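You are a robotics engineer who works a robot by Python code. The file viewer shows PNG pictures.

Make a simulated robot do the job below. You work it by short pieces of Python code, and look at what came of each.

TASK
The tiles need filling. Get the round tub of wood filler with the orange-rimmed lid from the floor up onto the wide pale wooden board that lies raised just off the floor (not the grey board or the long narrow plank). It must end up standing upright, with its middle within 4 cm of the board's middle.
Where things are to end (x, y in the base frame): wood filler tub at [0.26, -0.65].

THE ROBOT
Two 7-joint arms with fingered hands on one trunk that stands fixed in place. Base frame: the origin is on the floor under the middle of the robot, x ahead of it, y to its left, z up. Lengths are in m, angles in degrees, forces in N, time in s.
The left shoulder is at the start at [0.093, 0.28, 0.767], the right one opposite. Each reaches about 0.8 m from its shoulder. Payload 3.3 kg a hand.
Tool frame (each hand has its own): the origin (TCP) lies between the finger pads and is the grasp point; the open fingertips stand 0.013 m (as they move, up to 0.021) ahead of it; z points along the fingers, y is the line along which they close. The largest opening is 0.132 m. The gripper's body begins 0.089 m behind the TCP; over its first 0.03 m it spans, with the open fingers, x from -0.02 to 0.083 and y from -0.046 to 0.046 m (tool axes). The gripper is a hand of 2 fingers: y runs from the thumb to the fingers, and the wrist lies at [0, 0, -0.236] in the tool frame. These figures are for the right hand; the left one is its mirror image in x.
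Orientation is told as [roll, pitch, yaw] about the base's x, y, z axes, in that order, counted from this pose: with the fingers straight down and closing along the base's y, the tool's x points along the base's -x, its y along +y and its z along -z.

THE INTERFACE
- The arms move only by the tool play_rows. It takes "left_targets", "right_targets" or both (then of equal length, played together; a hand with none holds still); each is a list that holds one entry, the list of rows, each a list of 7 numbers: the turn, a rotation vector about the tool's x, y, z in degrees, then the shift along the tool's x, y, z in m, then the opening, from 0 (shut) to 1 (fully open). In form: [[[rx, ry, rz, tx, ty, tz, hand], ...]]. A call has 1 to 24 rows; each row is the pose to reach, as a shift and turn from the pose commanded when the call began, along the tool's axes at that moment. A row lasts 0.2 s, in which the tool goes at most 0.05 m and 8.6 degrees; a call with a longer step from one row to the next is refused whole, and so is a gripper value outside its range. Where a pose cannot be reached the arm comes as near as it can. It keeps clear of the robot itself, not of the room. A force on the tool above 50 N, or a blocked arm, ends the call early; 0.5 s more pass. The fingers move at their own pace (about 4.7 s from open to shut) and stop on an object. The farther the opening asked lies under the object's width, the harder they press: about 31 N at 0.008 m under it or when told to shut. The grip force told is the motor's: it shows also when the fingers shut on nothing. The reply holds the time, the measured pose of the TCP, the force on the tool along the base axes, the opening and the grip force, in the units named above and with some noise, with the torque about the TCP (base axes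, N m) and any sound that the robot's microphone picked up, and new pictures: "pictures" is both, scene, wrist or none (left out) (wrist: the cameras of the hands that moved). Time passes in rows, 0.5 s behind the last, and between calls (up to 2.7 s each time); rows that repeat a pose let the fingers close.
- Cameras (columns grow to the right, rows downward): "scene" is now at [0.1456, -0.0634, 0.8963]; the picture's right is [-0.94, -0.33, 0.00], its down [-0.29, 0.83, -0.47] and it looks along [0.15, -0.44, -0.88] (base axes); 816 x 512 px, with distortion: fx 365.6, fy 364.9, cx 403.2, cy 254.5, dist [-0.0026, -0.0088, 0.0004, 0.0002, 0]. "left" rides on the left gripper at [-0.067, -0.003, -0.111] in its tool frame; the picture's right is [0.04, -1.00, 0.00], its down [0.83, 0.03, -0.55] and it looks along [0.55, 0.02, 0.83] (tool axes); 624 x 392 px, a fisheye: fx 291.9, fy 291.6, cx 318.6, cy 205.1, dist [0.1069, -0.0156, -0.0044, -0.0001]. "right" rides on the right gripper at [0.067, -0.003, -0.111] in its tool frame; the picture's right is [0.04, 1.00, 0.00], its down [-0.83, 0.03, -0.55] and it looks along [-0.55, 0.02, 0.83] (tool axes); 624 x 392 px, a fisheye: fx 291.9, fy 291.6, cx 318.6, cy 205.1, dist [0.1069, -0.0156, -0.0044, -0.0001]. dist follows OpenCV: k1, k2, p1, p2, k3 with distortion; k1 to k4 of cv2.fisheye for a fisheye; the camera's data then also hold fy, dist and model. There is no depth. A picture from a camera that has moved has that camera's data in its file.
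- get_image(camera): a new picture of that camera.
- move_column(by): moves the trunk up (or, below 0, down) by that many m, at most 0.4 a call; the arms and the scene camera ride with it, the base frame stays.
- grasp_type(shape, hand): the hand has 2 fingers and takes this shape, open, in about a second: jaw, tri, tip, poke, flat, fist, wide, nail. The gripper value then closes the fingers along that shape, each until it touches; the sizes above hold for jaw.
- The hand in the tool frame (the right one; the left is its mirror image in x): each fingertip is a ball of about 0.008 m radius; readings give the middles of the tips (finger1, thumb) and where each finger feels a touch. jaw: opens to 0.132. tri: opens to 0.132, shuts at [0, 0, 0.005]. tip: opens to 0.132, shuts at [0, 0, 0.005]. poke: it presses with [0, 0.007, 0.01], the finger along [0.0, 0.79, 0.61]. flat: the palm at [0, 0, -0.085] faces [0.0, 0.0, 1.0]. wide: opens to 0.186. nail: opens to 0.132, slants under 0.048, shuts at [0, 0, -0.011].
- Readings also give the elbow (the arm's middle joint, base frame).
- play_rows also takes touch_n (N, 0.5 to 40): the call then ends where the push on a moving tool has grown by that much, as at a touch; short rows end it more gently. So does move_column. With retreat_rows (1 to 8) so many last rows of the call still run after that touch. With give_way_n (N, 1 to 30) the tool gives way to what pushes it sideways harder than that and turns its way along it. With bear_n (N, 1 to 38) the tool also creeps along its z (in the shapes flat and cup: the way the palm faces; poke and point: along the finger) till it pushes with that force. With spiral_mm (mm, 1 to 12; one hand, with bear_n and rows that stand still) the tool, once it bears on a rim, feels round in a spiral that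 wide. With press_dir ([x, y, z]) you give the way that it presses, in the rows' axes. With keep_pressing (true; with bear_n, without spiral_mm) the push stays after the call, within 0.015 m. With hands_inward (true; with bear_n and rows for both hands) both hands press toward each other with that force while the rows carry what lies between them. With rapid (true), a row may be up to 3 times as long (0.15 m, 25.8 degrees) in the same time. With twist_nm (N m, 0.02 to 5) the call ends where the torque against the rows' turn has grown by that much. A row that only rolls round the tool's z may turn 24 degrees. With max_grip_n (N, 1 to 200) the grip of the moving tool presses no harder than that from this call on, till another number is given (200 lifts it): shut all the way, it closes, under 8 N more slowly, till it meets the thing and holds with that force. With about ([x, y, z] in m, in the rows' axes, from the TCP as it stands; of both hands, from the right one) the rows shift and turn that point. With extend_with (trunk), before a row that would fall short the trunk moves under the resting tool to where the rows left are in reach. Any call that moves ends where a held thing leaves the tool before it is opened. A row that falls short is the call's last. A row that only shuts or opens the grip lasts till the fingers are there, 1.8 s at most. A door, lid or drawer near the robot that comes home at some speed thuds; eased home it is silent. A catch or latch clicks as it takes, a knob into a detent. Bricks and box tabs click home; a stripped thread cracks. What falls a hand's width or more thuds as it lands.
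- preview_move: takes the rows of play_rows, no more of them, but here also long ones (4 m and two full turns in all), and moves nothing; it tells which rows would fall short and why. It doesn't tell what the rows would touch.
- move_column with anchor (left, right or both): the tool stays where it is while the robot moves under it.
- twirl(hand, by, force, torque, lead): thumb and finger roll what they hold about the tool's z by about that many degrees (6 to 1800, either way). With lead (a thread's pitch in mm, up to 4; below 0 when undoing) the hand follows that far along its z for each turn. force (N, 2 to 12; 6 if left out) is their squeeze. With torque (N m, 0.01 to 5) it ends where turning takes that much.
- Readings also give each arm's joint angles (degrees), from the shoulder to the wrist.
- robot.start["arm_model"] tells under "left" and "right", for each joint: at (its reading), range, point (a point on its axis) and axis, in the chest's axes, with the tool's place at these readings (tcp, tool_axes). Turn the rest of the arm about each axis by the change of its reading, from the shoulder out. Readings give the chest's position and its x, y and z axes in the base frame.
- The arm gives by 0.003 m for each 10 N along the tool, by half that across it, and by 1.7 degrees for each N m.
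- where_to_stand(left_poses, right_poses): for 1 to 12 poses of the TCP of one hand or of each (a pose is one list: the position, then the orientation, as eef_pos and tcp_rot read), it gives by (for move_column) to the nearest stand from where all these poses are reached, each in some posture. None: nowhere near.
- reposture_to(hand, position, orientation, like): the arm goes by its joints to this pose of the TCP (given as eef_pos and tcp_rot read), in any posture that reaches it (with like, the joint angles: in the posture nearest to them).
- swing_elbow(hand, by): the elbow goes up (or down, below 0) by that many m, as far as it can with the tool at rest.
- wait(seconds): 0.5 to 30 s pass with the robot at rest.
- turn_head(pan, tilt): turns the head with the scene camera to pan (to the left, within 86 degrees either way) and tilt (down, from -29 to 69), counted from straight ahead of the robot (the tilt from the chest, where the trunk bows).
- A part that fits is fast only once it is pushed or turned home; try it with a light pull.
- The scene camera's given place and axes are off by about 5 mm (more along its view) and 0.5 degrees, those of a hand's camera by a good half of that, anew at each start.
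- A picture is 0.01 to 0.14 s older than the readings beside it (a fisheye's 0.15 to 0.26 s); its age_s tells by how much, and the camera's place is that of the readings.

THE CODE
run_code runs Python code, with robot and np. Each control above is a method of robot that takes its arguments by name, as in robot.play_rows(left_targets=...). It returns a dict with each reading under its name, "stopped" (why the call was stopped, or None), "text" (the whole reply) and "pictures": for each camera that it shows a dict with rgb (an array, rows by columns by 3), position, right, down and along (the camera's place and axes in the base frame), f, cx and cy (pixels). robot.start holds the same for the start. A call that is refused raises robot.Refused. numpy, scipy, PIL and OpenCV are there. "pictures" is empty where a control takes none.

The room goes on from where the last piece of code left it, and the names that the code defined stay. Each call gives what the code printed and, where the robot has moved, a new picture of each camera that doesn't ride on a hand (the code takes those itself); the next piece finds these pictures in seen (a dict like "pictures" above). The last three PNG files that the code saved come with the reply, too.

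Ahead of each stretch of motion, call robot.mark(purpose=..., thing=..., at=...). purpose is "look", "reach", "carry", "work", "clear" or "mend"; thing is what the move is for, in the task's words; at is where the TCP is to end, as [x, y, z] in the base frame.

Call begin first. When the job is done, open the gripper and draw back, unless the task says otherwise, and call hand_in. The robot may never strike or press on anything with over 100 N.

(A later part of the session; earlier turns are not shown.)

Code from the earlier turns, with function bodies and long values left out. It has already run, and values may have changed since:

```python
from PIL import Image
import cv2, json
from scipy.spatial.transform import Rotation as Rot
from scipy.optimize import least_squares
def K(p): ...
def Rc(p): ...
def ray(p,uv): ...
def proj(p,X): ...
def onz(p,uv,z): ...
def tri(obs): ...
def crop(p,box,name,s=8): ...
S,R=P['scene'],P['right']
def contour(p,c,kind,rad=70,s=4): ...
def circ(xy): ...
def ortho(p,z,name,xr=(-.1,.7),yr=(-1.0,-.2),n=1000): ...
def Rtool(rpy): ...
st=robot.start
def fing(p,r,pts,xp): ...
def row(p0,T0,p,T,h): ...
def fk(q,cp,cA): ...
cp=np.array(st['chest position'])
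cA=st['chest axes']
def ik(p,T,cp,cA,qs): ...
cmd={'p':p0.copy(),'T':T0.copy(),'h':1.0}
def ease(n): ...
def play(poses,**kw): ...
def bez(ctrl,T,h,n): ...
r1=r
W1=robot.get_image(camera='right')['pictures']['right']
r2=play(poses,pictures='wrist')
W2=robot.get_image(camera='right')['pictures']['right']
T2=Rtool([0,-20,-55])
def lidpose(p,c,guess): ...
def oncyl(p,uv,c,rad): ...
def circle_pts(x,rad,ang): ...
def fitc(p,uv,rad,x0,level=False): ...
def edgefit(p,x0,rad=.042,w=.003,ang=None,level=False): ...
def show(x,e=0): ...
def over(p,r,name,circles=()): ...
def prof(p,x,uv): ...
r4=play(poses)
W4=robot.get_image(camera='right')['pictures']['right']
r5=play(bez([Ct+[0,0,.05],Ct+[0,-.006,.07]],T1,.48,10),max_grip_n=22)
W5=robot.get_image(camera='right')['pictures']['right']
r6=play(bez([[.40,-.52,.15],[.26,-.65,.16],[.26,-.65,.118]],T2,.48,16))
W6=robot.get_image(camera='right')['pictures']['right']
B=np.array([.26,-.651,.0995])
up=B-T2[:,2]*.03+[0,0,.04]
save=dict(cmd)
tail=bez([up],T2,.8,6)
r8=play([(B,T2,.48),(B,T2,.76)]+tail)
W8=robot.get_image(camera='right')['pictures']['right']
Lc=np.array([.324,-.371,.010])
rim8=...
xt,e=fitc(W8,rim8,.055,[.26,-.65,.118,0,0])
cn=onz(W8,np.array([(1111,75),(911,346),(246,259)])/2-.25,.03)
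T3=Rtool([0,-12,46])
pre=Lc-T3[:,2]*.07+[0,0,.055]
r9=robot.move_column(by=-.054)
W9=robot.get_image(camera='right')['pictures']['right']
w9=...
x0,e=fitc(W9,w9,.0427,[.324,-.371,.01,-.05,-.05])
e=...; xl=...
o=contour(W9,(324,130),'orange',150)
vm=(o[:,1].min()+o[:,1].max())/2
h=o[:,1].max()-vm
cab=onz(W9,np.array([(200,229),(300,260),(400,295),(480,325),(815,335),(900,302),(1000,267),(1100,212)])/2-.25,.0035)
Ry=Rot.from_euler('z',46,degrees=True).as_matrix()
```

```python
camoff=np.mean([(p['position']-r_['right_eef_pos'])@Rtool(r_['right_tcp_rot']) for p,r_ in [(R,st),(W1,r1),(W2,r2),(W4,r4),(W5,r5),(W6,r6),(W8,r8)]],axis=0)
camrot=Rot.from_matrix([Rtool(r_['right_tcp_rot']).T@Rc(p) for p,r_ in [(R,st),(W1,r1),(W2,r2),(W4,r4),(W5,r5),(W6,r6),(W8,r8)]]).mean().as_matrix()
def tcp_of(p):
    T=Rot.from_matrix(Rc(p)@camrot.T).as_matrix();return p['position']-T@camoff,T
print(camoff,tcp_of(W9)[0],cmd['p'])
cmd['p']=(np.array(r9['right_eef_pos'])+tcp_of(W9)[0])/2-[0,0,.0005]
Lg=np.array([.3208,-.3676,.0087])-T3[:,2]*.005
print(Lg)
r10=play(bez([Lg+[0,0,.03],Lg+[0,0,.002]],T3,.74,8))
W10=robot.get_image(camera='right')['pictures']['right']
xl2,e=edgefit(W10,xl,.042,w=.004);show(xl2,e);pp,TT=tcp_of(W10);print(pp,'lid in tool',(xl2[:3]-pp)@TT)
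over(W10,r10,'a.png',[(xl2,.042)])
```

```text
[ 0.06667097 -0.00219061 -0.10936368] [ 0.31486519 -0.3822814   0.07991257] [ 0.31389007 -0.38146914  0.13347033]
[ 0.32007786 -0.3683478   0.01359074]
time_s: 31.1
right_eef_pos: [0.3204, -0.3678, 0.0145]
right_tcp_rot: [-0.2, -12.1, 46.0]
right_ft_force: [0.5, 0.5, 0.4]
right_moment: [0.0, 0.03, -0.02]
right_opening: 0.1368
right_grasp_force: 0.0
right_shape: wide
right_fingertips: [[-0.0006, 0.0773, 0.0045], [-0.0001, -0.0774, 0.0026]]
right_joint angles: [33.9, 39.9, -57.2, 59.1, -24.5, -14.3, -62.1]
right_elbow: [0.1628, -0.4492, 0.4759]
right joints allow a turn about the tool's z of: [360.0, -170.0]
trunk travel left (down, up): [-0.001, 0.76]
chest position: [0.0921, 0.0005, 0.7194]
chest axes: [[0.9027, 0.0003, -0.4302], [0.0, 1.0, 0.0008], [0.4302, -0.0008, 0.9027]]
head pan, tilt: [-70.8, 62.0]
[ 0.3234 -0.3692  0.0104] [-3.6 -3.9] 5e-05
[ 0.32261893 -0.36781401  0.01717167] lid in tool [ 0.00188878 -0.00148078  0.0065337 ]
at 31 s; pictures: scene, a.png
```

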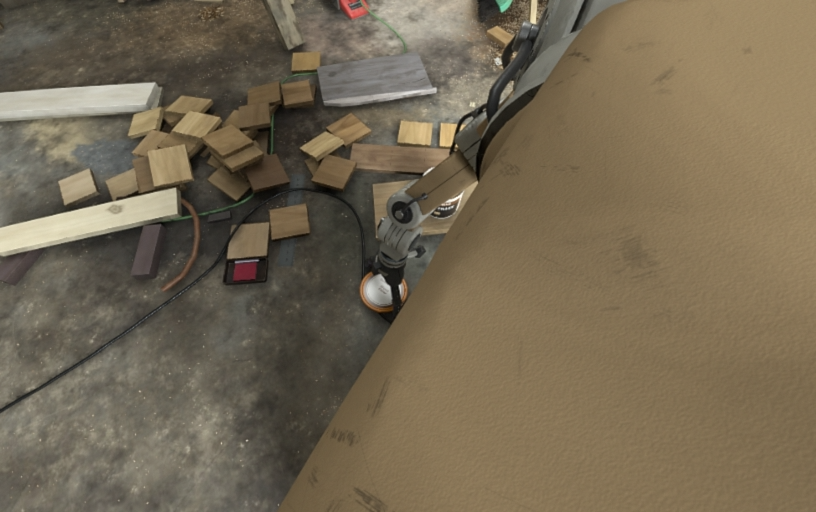

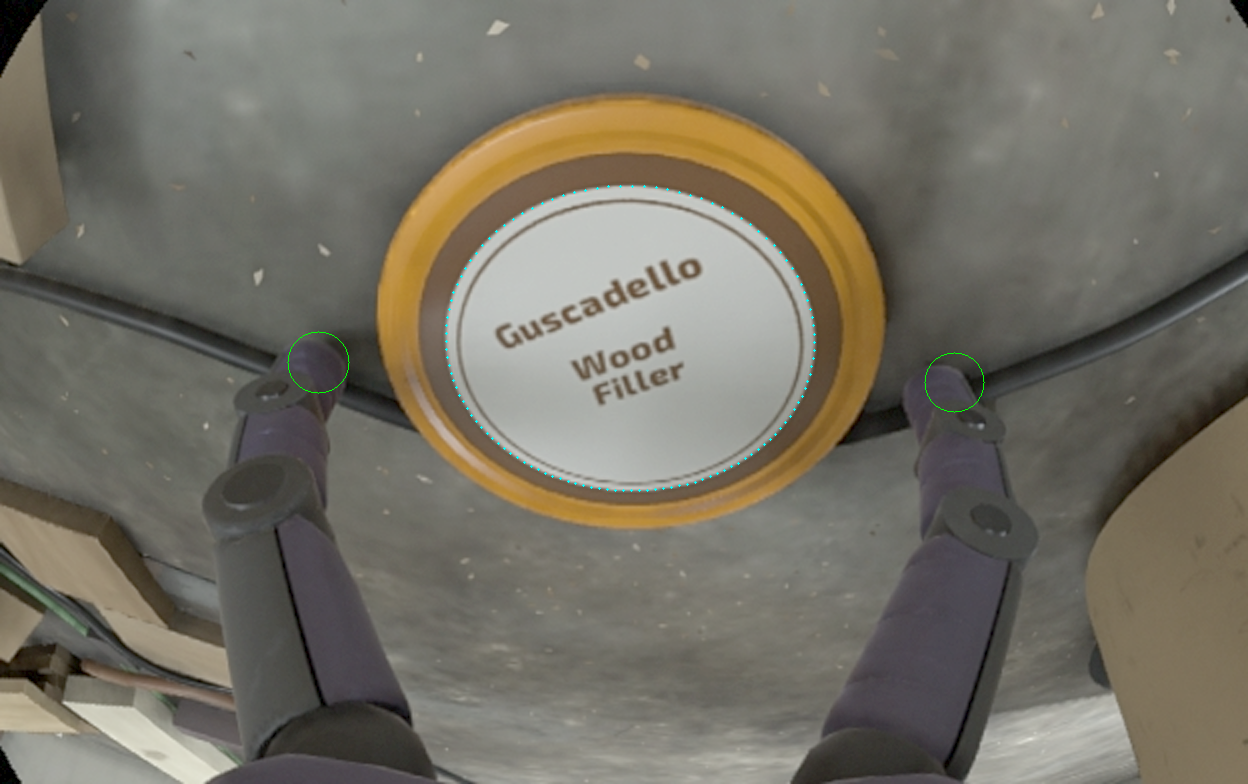

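```python
def shot(n=8):
    ps=[robot.get_image(camera='right')['pictures']['right'] for _ in range(n)]
    p=dict(ps[-1]);p['position']=np.mean([q['position'] for q in ps],axis=0)
    M=Rot.from_matrix([Rc(q) for q in ps]).mean().as_matrix();p['right'],p['down'],p['along']=M.T
    return p
W10=shot();pp,TT=tcp_of(W10);print(pp,cmd['p'])
dz=np.clip(.0136-pp[2],-.0028,0);print(dz)
Lg2=cmd['p']+[0,0,dz]
r11=play([(Lg2,T3,.70),(Lg2,T3,.56),(Lg2,T3,.56),(Lg2,T3,.56)],max_grip_n=6)
W11=shot();xl3,e=edgefit(W11,xl2,.042,w=.004);show(xl3,e);pp,TT=tcp_of(W11);print(pp,'lid in tool',(xl3[:3]-pp)@TT)
over(W11,r11,'a.png',[(xl3,.042)])
```

```text
[ 0.32261893 -0.36781401  0.01717167] [ 0.32007786 -0.3683478   0.01559074]
-0.0028
time_s: 32.6
right_eef_pos: [0.3203, -0.3668, 0.0155]
right_tcp_rot: [0.0, -12.1, 46.0]
right_ft_force: [-0.4, 1.1, 6.7]
right_mean force: [-0.88, 0.42, 5.81]
right_moment: [0.05, 0.13, 0.01]
right_opening: 0.1163
right_grasp_force: 5.7
right_shape: wide
right_fingertips: [[-0.0004, 0.0649, 0.007], [0.0004, -0.0651, 0.0058]]
right_touch: [[0.0029, 0.0652, 0.0091], [0.002, -0.0638, 0.0084]]
right_joint angles: [34.3, 39.5, -57.3, 58.2, -24.8, -13.8, -62.3]
right_elbow: [0.1592, -0.4466, 0.4777]
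right joints allow a turn about the tool's z of: [360.0, -170.0]
trunk travel left (down, up): [-0.001, 0.76]
chest position: [0.0919, 0.0008, 0.7195]
chest axes: [[0.9029, 0.0002, -0.4299], [0.0, 1.0, 0.0005], [0.4299, -0.0004, 0.9029]]
head pan, tilt: [-70.8, 62.0]
[ 0.3219 -0.3701  0.0104] [-3.2 -4. ] 6e-05
[ 0.32096771 -0.36898386  0.01426498] lid in tool [ 0.00090508 -0.00144148  0.00379504]
at 33 s; pictures: scene, a.png
```

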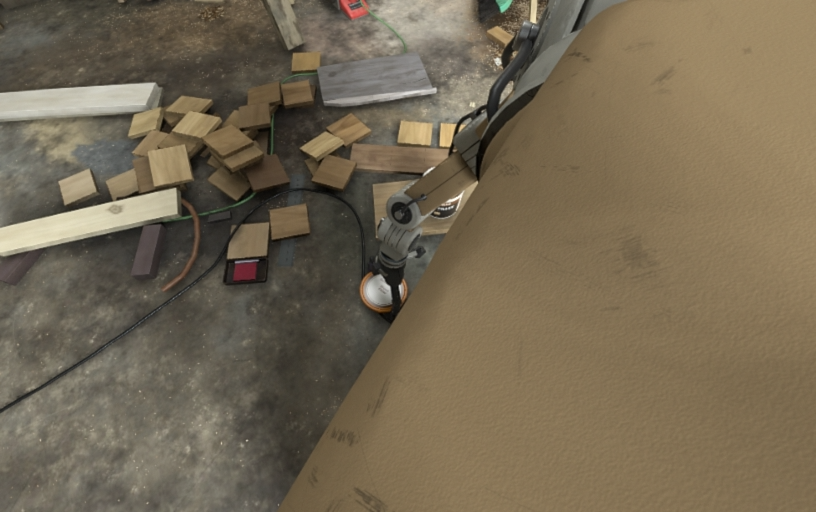

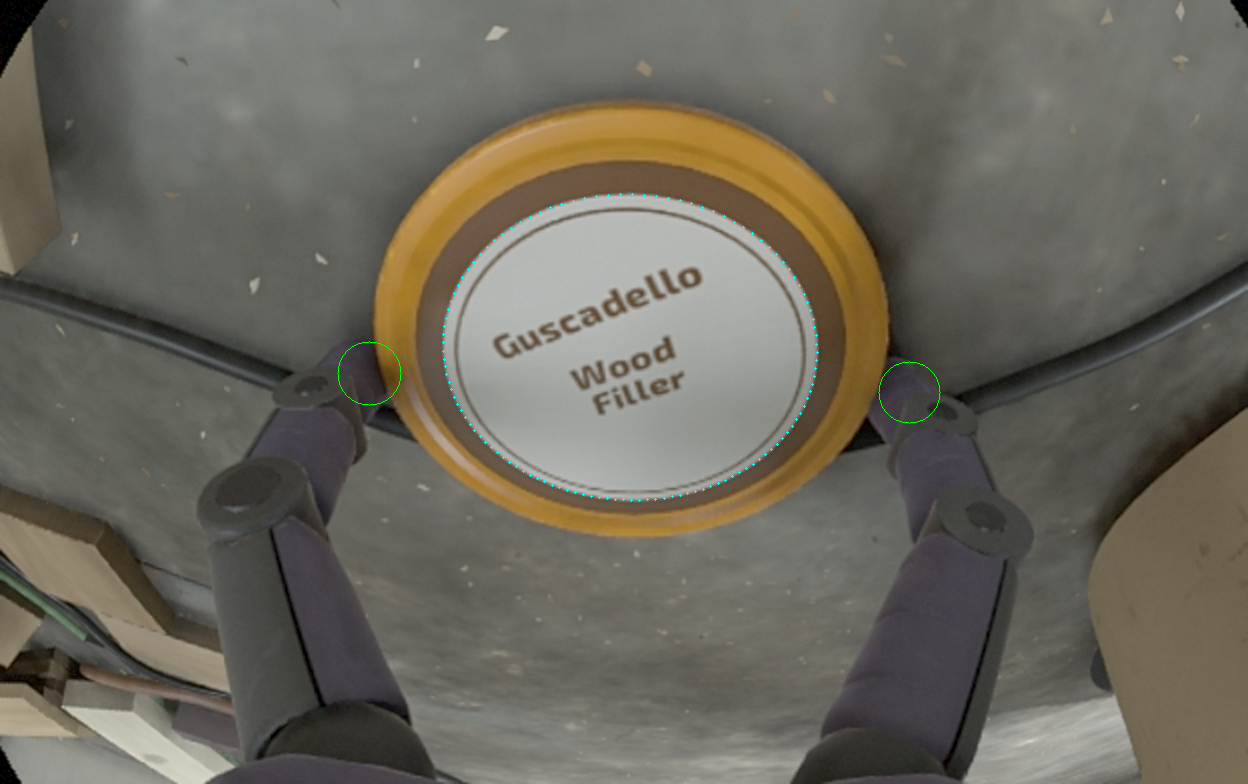

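```python
robot.mark(purpose='mend',thing='orange-rimmed lid',at=[.259,-.652,.126])
r12=play([(Lg2+[0,0,z],T3,.56) for z in [.001,.002,.003,.005,.009,.016,.024,.032,.04,.045]])
W12=shot(1);xl4,e=edgefit(W12,xl3+[0,0,.043,0,0],.042,w=.005);show(xl4,e);pp,TT=tcp_of(W12);print(pp,'lid in tool',(xl4[:3]-pp)@TT,np.r_[xl4[3:],1]@TT)
over(W12,r12,'a.png',[(xl4,.042)])
```

```text
time_s: 35.1
right_eef_pos: [0.3201, -0.3669, 0.0581]
right_tcp_rot: [-0.3, -12.1, 45.9]
right_ft_force: [0.1, -0.2, -0.1]
right_moment: [0.0, -0.03, -0.02]
right_opening: 0.1143
right_grasp_force: 6.4
right_shape: wide
right_fingertips: [[0.0004, 0.0645, 0.0052], [0.0004, -0.065, 0.0054]]
right_touch: [[0.0009, 0.0583, 0.005], [0.0005, -0.058, 0.0042]]
right_joint angles: [31.2, 48.0, -54.6, 75.8, -28.3, -21.3, -55.6]
right_elbow: [0.146, -0.4799, 0.5007]
right joints allow a turn about the tool's z of: [320.0, -160.0]
trunk travel left (down, up): [-0.001, 0.76]
chest position: [0.0921, 0.0004, 0.7194]
chest axes: [[0.9028, 0.0004, -0.4302], [0.0, 1.0, 0.0009], [0.4302, -0.0008, 0.9028]]
head pan, tilt: [-70.8, 62.0]
[ 0.322  -0.3699  0.0548] [-3.5 -4. ] 6e-05
[ 0.32058186 -0.36835324  0.05857536] lid in tool [ 0.00088589 -0.00210313  0.00371346] [-0.11989571 -0.00956377 -0.99702899]
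at 35 s; pictures: scene, a.png
```

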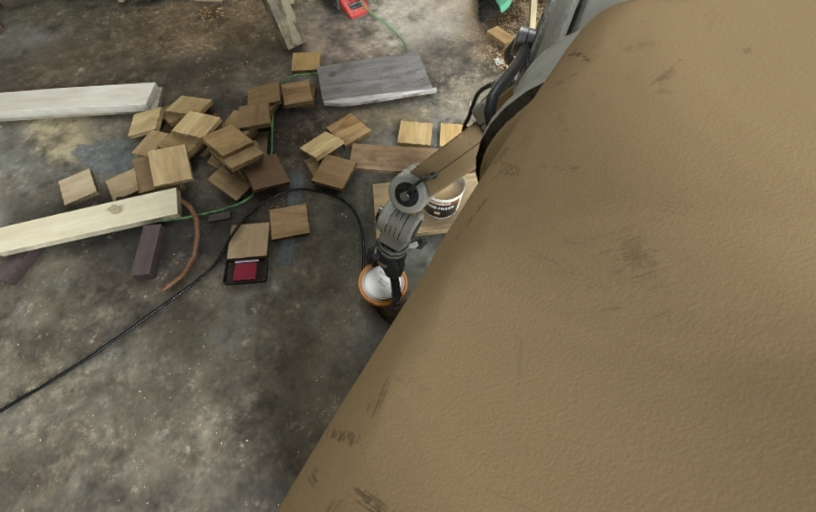

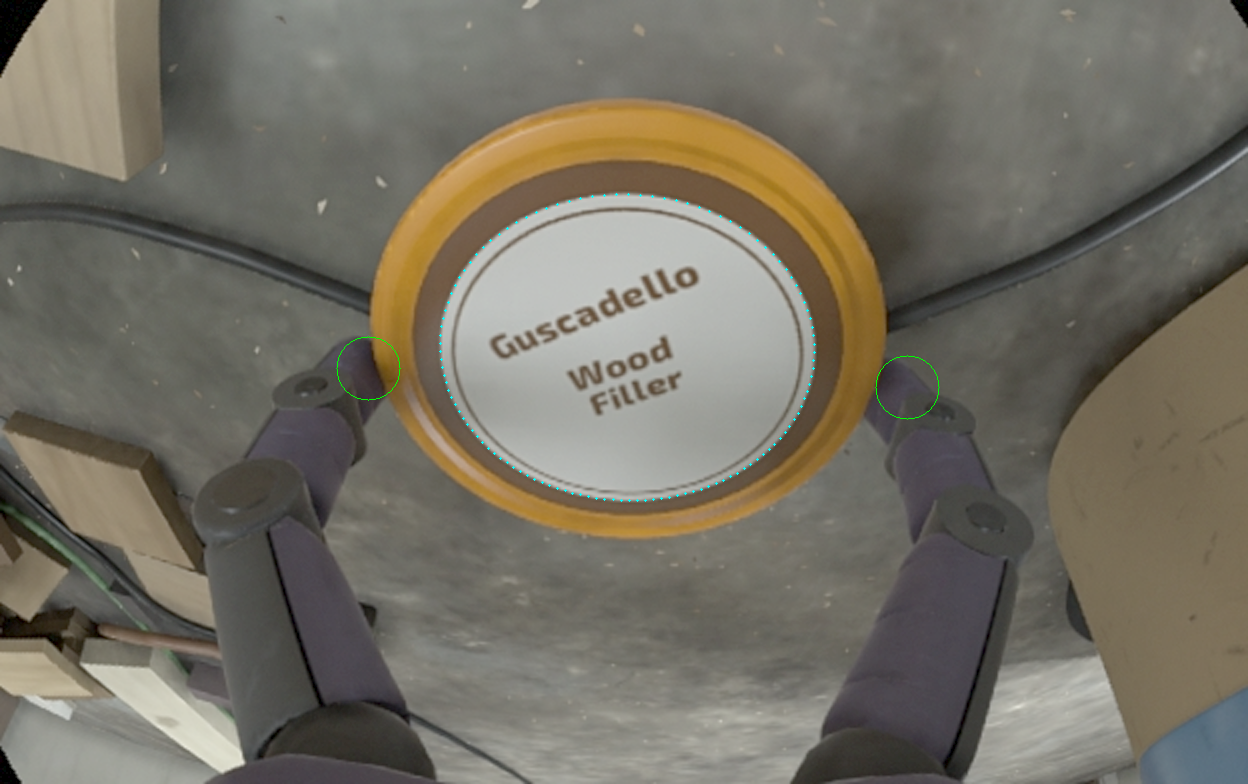

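```python
T4=Rtool([0,-7.5,-45]);loff=(xl4[:3]-pp)@TT
H=np.array([.258,-.653,.150])-T4@loff
ps=bez([[.32,-.39,.17],[.27,-.58,.175],H],T4,.56,20)
print(robot.preview_move(right_targets=[[row(cmd['p'],cmd['T'],*q) for q in ps+[(H-[0,0,.04],T4,.56)]]])['text'])
print(np.array([q[0] for q in ps]).round(3)[8:])
r13=play(ps)
W13=shot(1);pp,TT=tcp_of(W13);xl5,e=edgefit(W13,np.r_[pp+TT@loff,0,0],.042,w=.004);show(xl5,e);print(pp,'lid in tool',(xl5[:3]-pp)@TT,np.r_[xl5[3:],1]@TT)
crop(W13,(0,0,624,392),'a.png',2);crop(W13,(190,0,440,140),'b.png',5)
```

```text
every row is in reach
right fingertips at the last pose, as now bent (base frame): [[0.305, -0.607, 0.108], [0.214, -0.698, 0.109]]
[[ 0.3   -0.466  0.149]
 [ 0.294 -0.489  0.155]
 [ 0.289 -0.513  0.16 ]
 [ 0.283 -0.537  0.162]
 [ 0.278 -0.56   0.164]
 [ 0.273 -0.582  0.163]
 [ 0.269 -0.601  0.162]
 [ 0.266 -0.618  0.161]
 [ 0.263 -0.632  0.158]
 [ 0.261 -0.643  0.156]
 [ 0.26  -0.649  0.154]
 [ 0.26  -0.652  0.154]]
time_s: 39.4
right_eef_pos: [0.2591, -0.6518, 0.1521]
right_tcp_rot: [0.2, -7.6, -45.0]
right_ft_force: [0.3, -0.1, 0.6]
right_moment: [0.01, -0.02, 0.05]
right_opening: 0.1143
right_grasp_force: 6.0
right_shape: wide
right_fingertips: [[0.0004, 0.0645, 0.0052], [0.0004, -0.065, 0.0054]]
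right_touch: [[0.0008, 0.0581, 0.0051], [-0.0011, -0.0588, 0.0043]]
right_joint angles: [13.0, 71.8, -30.9, 65.9, -36.2, -3.5, 23.6]
right_elbow: [0.1094, -0.5535, 0.6061]
right joints allow a turn about the tool's z of: [360.0, -210.0]
trunk travel left (down, up): [-0.001, 0.76]
chest position: [0.0918, -0.0006, 0.7202]
chest axes: [[0.9029, 0.0008, -0.4299], [0.0, 1.0, 0.0018], [0.4299, -0.0016, 0.9029]]
head pan, tilt: [-70.8, 62.0]
[ 0.2578 -0.6528  0.15  ] [-1.   0.1] 6e-05
[ 0.25966501 -0.65166037  0.15364432] lid in tool [ 0.00098966 -0.00209587  0.00353694] [-0.11943817 -0.00865409 -0.99297506]
at 39 s; pictures: scene, a.png, b.png
```

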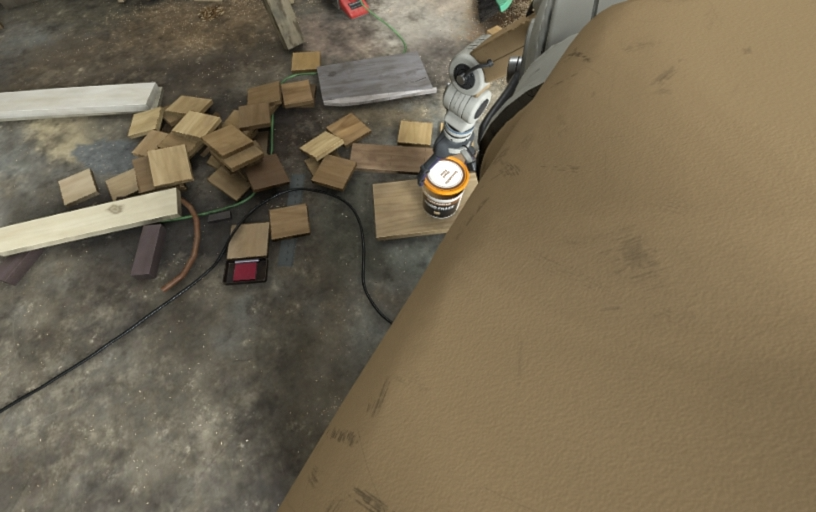

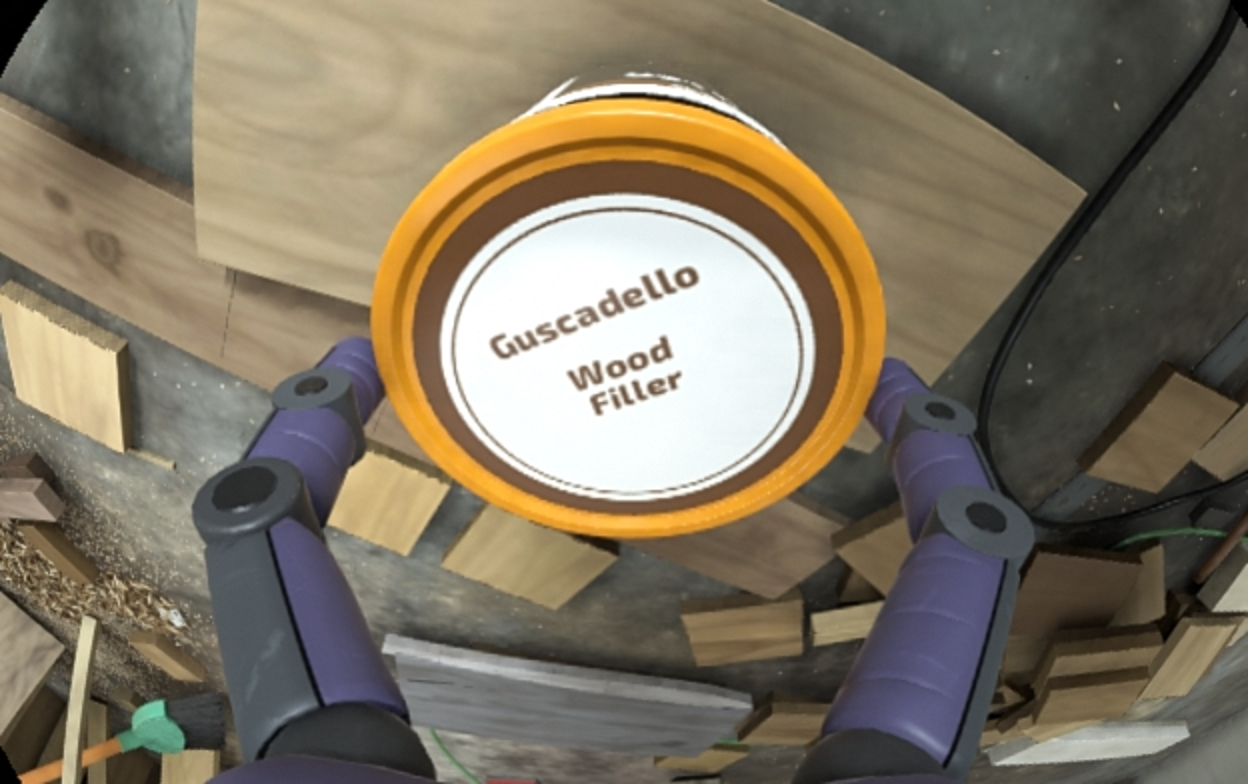

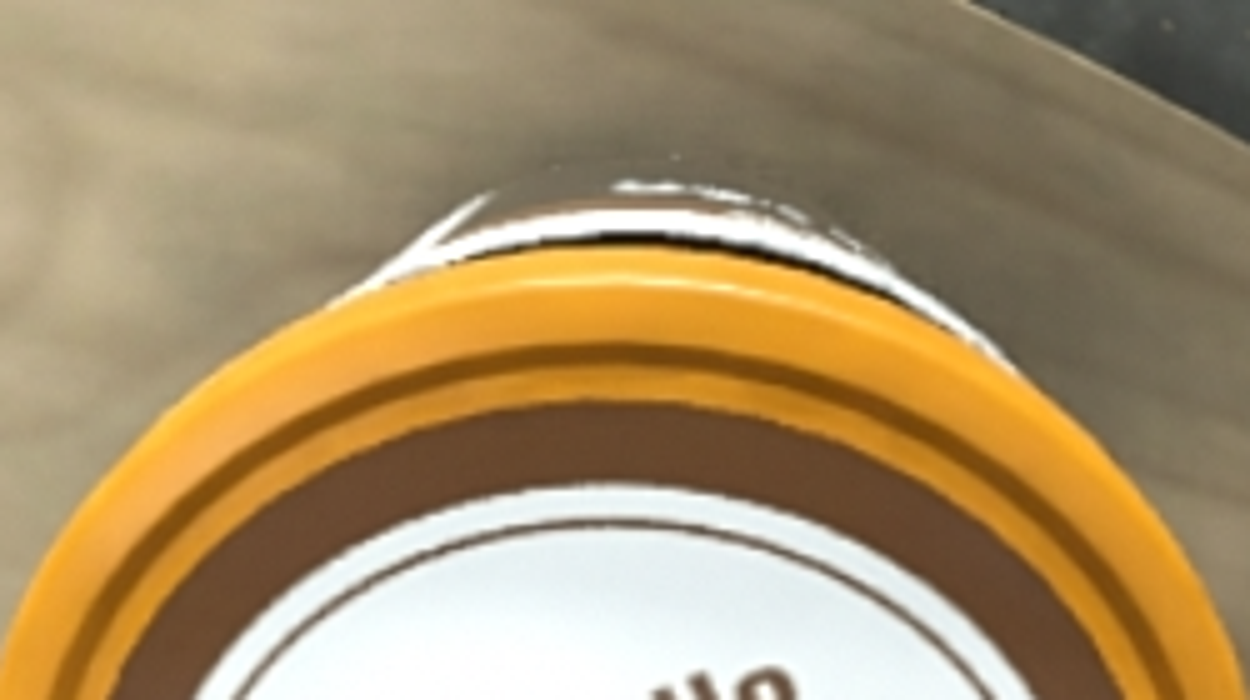

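```python
inn=np.array([(450,263),(520,245),(580,235),(640,231),(720,238),(790,255),(850,278),(900,303)])/5+[190,0]-.5
out=np.array([(328,306),(370,280),(1018,374),(975,332)])/5+[190,0]-.5
for z in [.118,.119,.120]:
    A=onz(W13,inn,z)[:,:2];Bq=onz(W13,out,z)[:,:2]
    s=least_squares(lambda c:np.r_[np.linalg.norm(A-c,axis=1)-.0541,np.linalg.norm(Bq-c,axis=1)-.0562],[.258,-.653]);print(z,s.x.round(4),s.fun.round(4))
im=cv2.resize(W13['rgb'][0:140,190:440],None,fx=5,fy=5,interpolation=cv2.INTER_CUBIC)
for u in (proj(W13,circle_pts(xt,.055,np.linspace(0,6.283,120)))-[190,0]+.5)*5: cv2.circle(im,tuple(int(round(v)) for v in u),2,(255,0,0),-1)
Image.fromarray(im).save('a.png')
over(W8,r8,'b.png',[(xt,.055)])
S13=robot.get_image(camera='scene')['pictures']['scene'];crop(S13,(400,140,490,230),'c.png',10)
```

```text
0.118 [ 0.2587 -0.652 ] [ 0.0002  0.0001  0.0002  0.0004  0.0004  0.0003  0.0002  0.0001 -0.0006
 -0.0005 -0.0007 -0.0004]
0.119 [ 0.2585 -0.6519] [ 0.0002  0.0001  0.0003  0.0004  0.0004  0.0003  0.0002  0.0001 -0.0007
 -0.0005 -0.0008 -0.0005]
0.12 [ 0.2584 -0.6518] [ 0.0002  0.0002  0.0003  0.0005  0.0005  0.0003  0.0002  0.0001 -0.0007
 -0.0006 -0.0008 -0.0005]
at 39 s; pictures: a.png, b.png, c.png
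```

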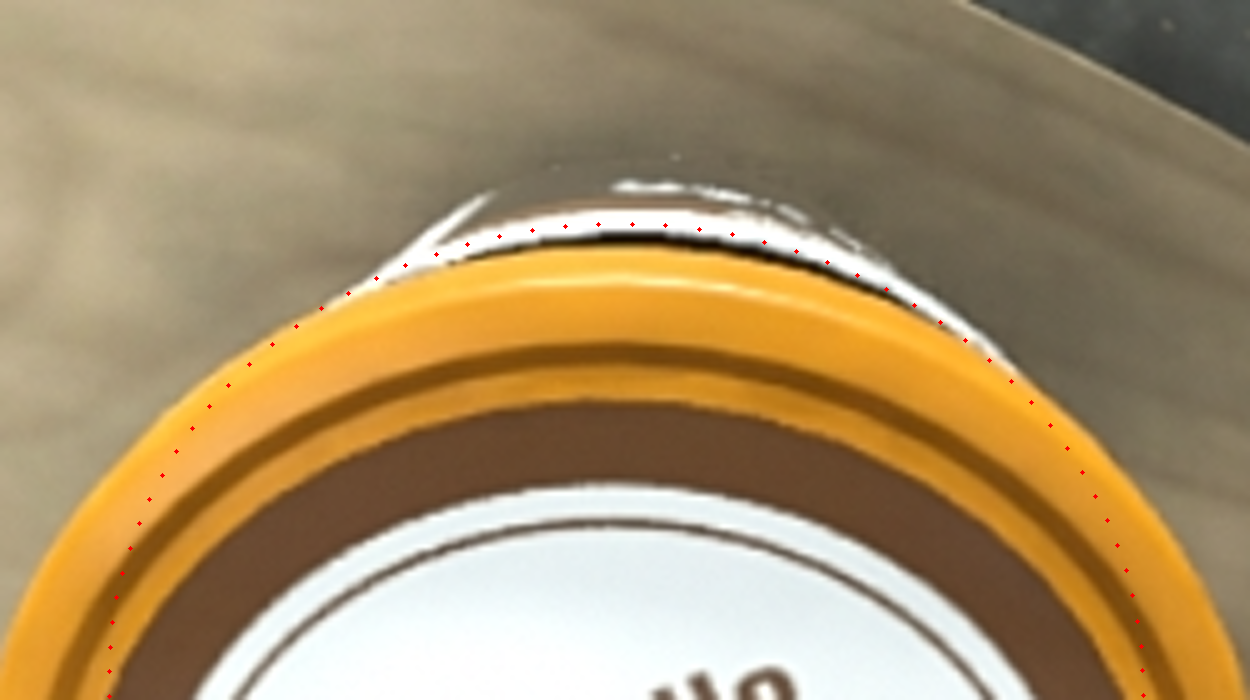

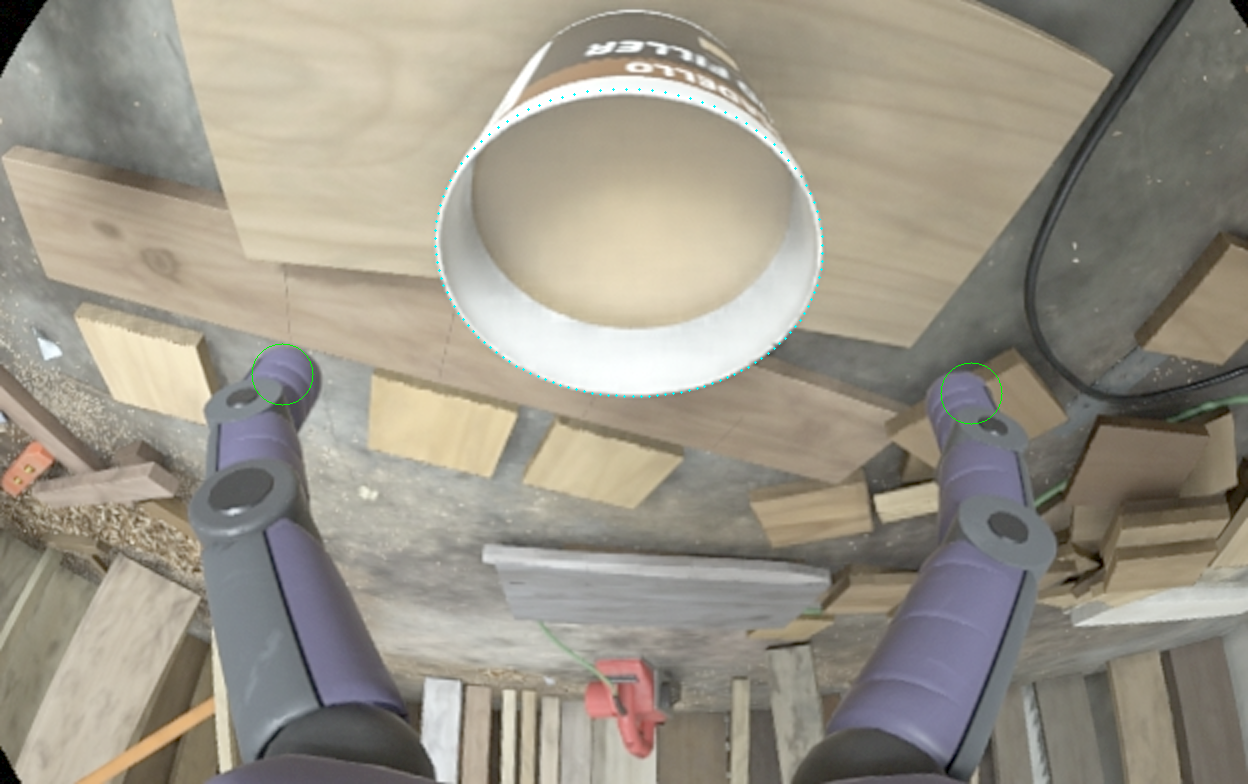

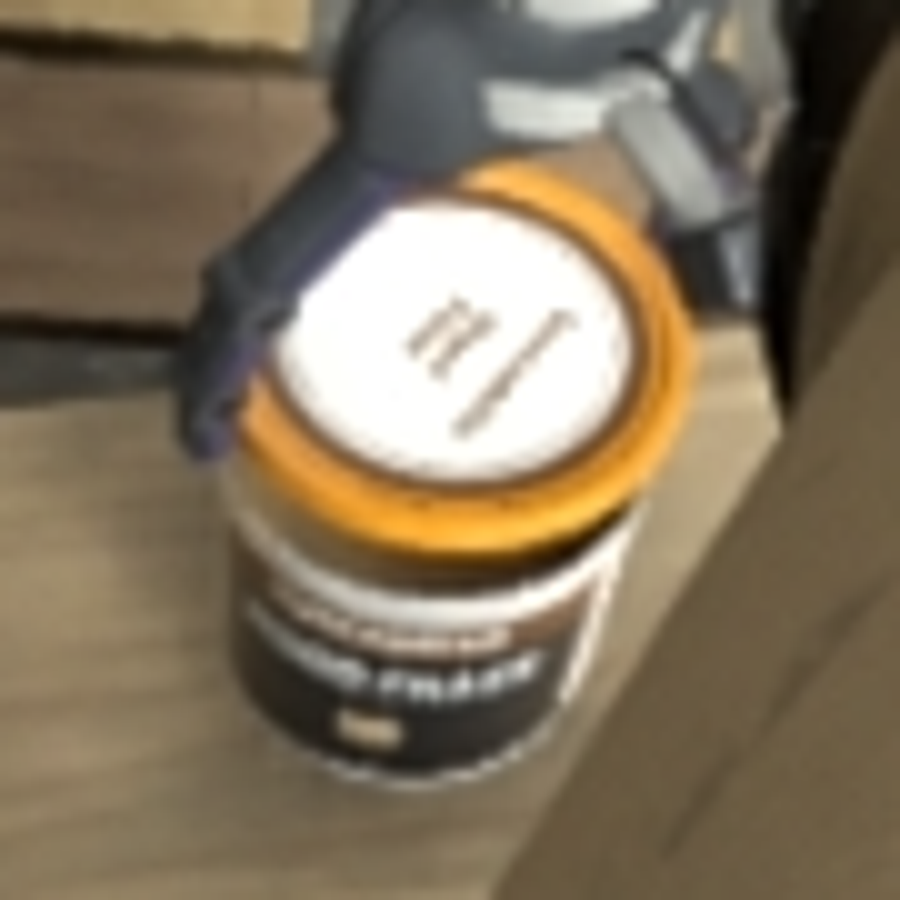

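```python
H2=H+[.0003,.0009,0]
dzs=[.004,.009,.014,.018,.021,.023,.0245,.026,.027,.028,.029,.030,.031,.032]
r14=play([(H2-[0,0,d],T4,.56) for d in dzs],touch_n=3)
W14=shot(1);pp,TT=tcp_of(W14);xl6,e=edgefit(W14,np.r_[pp+TT@loff,0,0],.042,w=.004);show(xl6,e);print(pp,'lid in tool',(xl6[:3]-pp)@TT,np.r_[xl6[3:],1]@TT)
crop(W14,(0,0,624,392),'a.png',2)
S14=robot.get_image(camera='scene')['pictures']['scene'];crop(S14,(400,140,490,230),'c.png',10)
```

```text
time_s: 42.5
right_eef_pos: [0.2602, -0.6502, 0.125]
right_tcp_rot: [-0.1, -7.7, -45.1]
right_ft_force: [-0.5, 0.7, 1.2]
right_moment: [-0.05, 0.02, 0.01]
right_opening: 0.1145
right_grasp_force: 6.3
right_shape: wide
right_fingertips: [[0.0004, 0.0645, 0.0052], [0.0004, -0.065, 0.0054]]
right_touch: [[0.0021, 0.0595, 0.0051], [-0.0009, -0.0581, 0.0043]]
right_joint angles: [19.0, 65.6, -33.7, 57.1, -36.3, -3.6, 17.4]
right_elbow: [0.116, -0.5398, 0.5748]
right joints allow a turn about the tool's z of: [360.0, -220.0]
trunk travel left (down, up): [-0.001, 0.76]
chest position: [0.0918, -0.0004, 0.7202]
chest axes: [[0.9029, 0.0006, -0.4299], [0.0, 1.0, 0.0015], [0.4299, -0.0014, 0.9029]]
head pan, tilt: [-70.8, 62.0]
stopped in row 13 (right hand): the force on the tool changed by as much as was asked; the commanded pose now lies on the row's line, as far along as the tool got
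[ 0.2586 -0.6511  0.1226] [-0.5  0.2] 6e-05
[ 0.26024069 -0.65026997  0.12559637] lid in tool [ 0.00095392 -0.00170714  0.00292898] [-0.12670431 -0.00463042 -0.99197683]
at 42 s; pictures: scene, a.png, c.png
```

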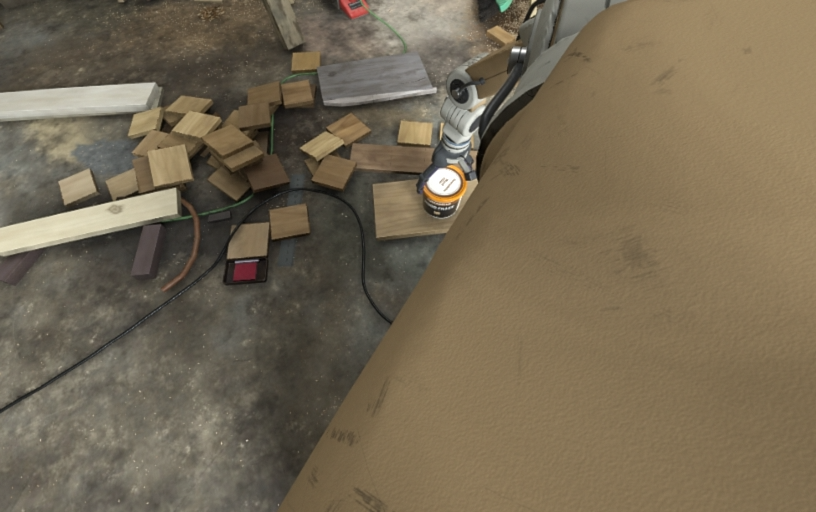

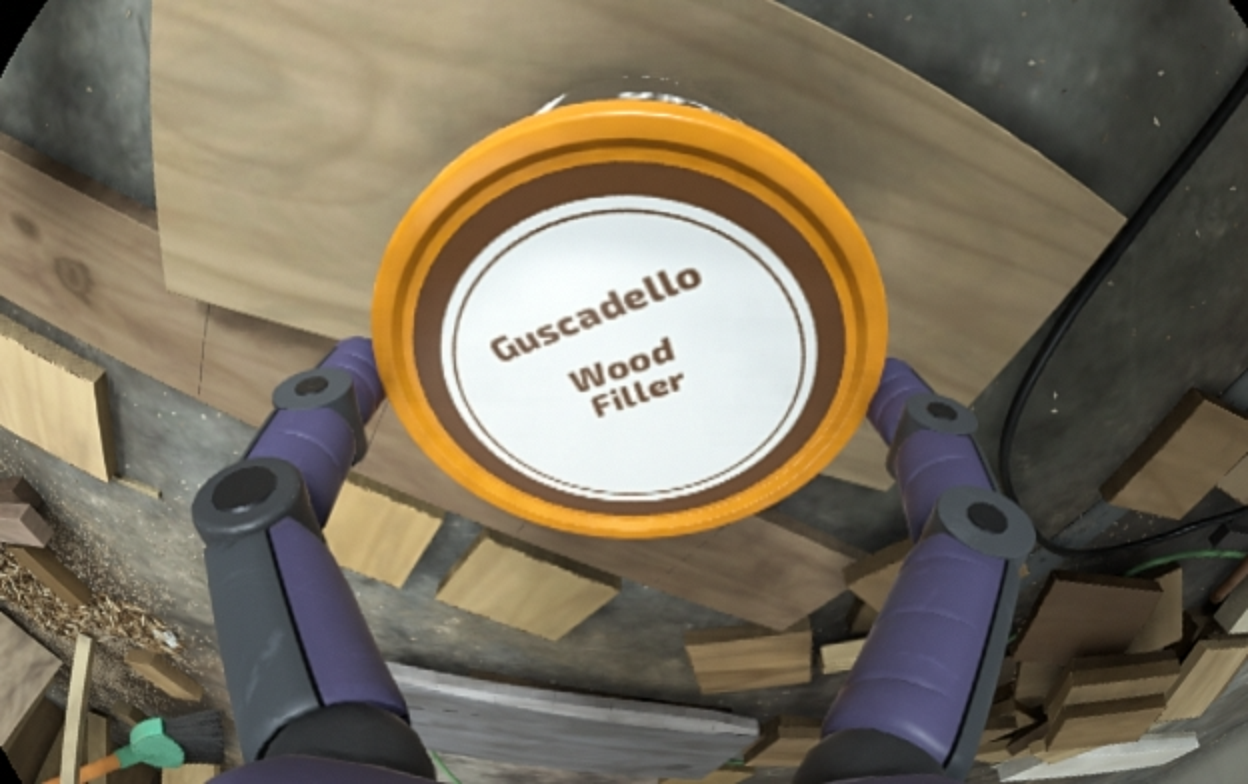

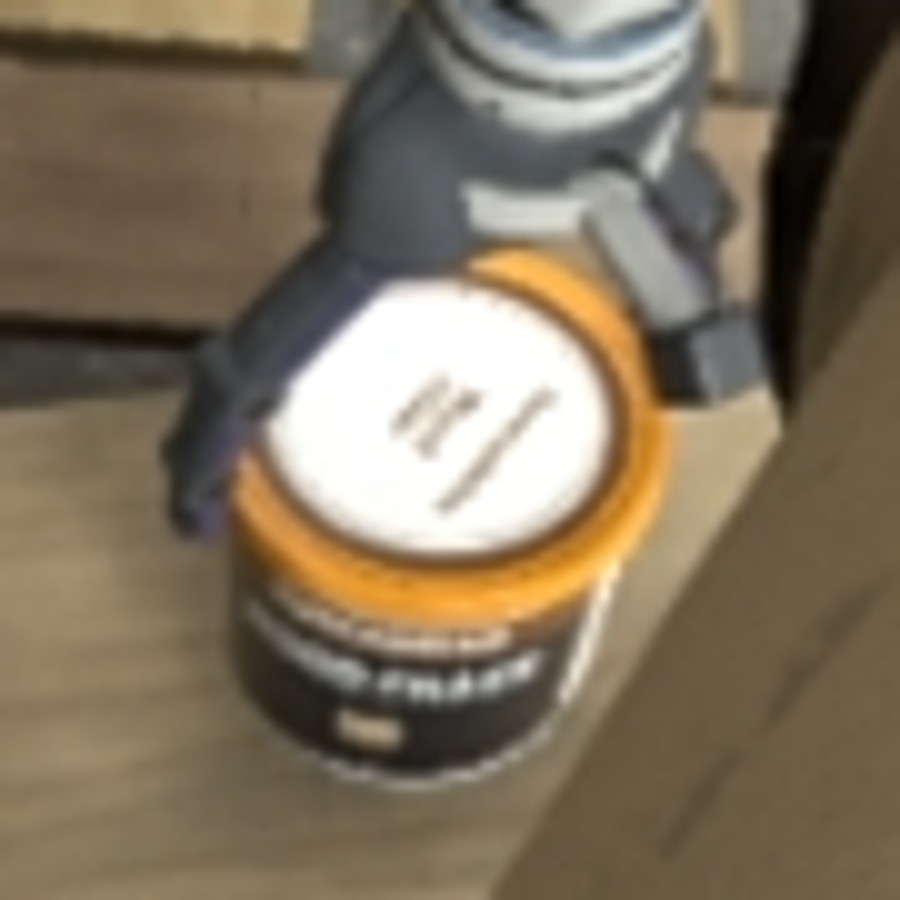

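```python
cmd.update(p=np.array([H2[0],H2[1],.1252]),T=T4)
P0=cmd['p'].copy();Pu=np.array([.2590,-.6500,.148])
robot.mark(purpose='mend',thing='orange-rimmed lid',at=[.259,-.650,.135])
r15=play([(P0,T4,.68),(P0+[0,0,.005],T4,.68),(P0+[0,0,.014],T4,.68),(P0+[0,0,.021],T4,.68),(Pu,T4,.62),(Pu,T4,.38)])
W15=shot(1);pp,TT=tcp_of(W15);xl7,e=edgefit(W15,xl6,.042,w=.003,ang=np.radians(np.r_[np.arange(-100,10,3),np.arange(80,190,3)]));show(xl7,e)
over(W15,r15,'a.png',[(xl7,.042)])
```

```text
time_s: 46.1
right_eef_pos: [0.2587, -0.6496, 0.1491]
right_tcp_rot: [0.0, -7.6, -45.0]
right_ft_force: [-0.2, -0.1, -0.6]
right_moment: [-0.02, -0.01, 0.01]
right_opening: 0.0711
right_grasp_force: 0.0
right_shape: wide
right_fingertips: [[-0.0002, 0.0429, 0.0056], [0.0003, -0.0436, 0.0046]]
right_joint angles: [13.6, 70.8, -31.0, 65.1, -36.3, -4.1, 22.8]
right_elbow: [0.1118, -0.5494, 0.6008]
right joints allow a turn about the tool's z of: [360.0, -210.0]
trunk travel left (down, up): [-0.001, 0.76]
chest position: [0.0918, -0.0006, 0.7202]
chest axes: [[0.9029, 0.0007, -0.4299], [0.0, 1.0, 0.0017], [0.4299, -0.0016, 0.9029]]
head pan, tilt: [-70.8, 62.0]
[ 0.2571 -0.6522  0.1235] [-0.4  0.2] 5e-05
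at 46 s; pictures: scene, a.png
```

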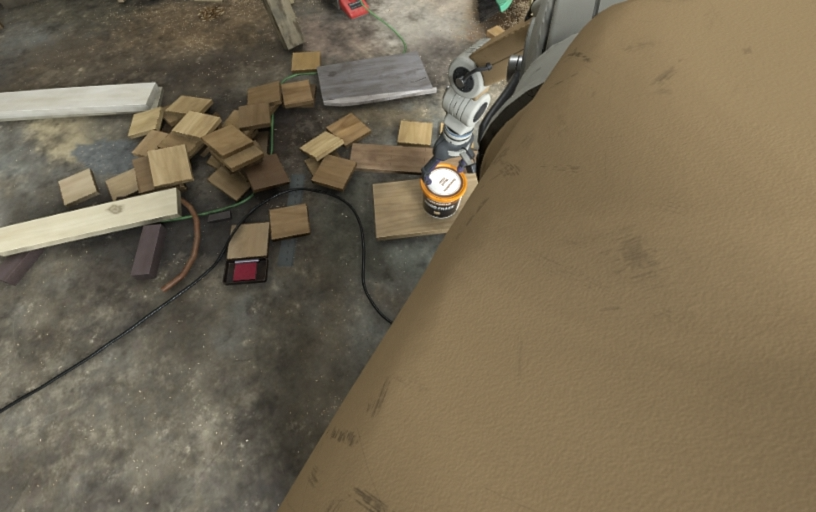

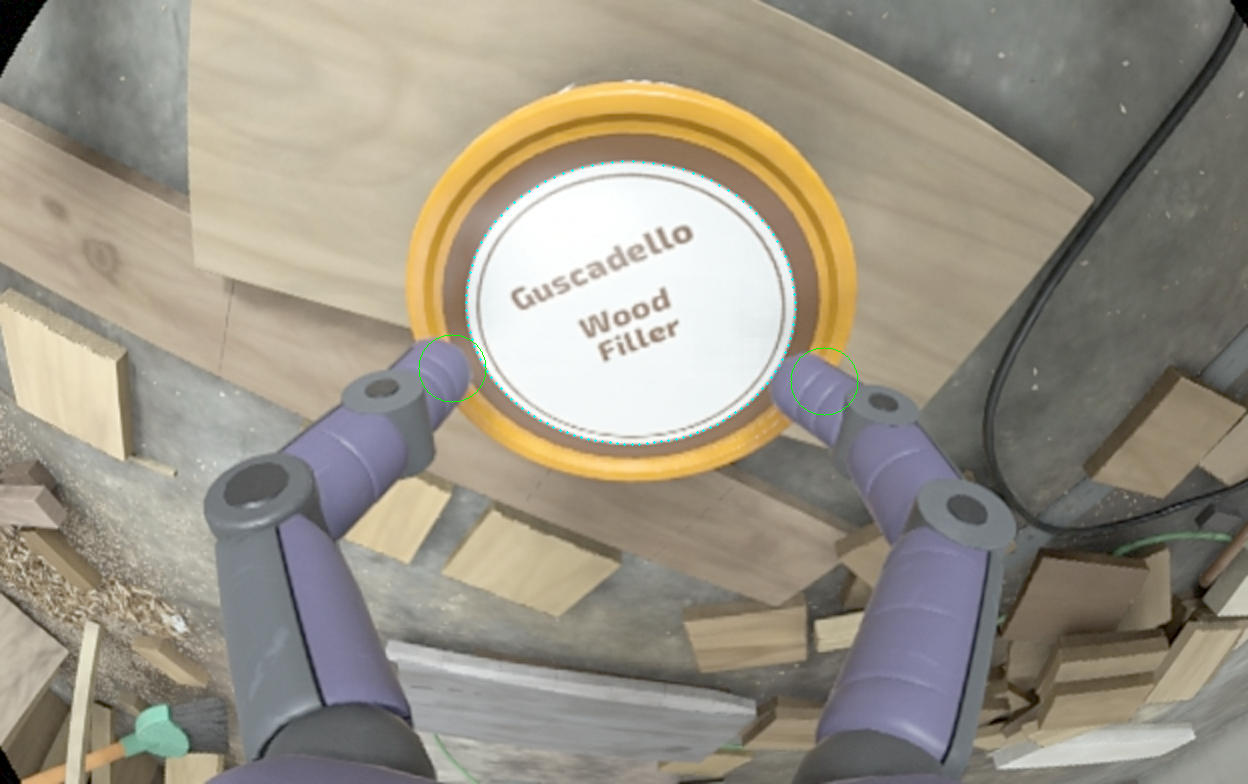

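```python
pd=(T4.T@np.array([0,0,-1.])).tolist()
r16=play([(Pu,T4,.38)]*12,bear_n=30,press_dir=pd,max_grip_n=200)
W16=shot(1);pp,TT=tcp_of(W16);xl8,e=edgefit(W16,xl7,.042,w=.003,ang=np.radians(np.r_[np.arange(-90,0,3),np.arange(80,190,3)]));show(xl8,e)
over(W16,r16,'a.png',[(xl8,.042)])
```

```text
time_s: 48.8
right_eef_pos: [0.2607, -0.6505, 0.1386]
right_tcp_rot: [0.4, -7.5, -45.0]
right_ft_force: [-4.6, 4.1, 28.2]
right_mean force: [-3.64, 4.06, 23.54]
right_moment: [0.41, -0.15, 0.0]
right_opening: 0.0704
right_grasp_force: 0.1
right_shape: wide
right_fingertips: [[-0.0002, 0.0429, 0.0056], [0.0003, -0.0436, 0.0046]]
right_touch: [[0.0053, 0.0449, 0.0141], [0.0056, -0.0492, 0.013]]
right_joint angles: [16.9, 67.9, -32.3, 60.0, -37.0, -2.9, 19.3]
right_elbow: [0.1114, -0.5432, 0.5872]
right joints allow a turn about the tool's z of: [360.0, -220.0]
trunk travel left (down, up): [-0.001, 0.76]
chest position: [0.0914, 0.0002, 0.719]
chest axes: [[0.9035, -0.0007, -0.4286], [0.0, 1.0, -0.0015], [0.4286, 0.0014, 0.9035]]
head pan, tilt: [-70.8, 62.0]
heard: snap
[ 0.258  -0.6511  0.1214] [-0.2  0.1] 5e-05
at 49 s; pictures: scene, a.png
```

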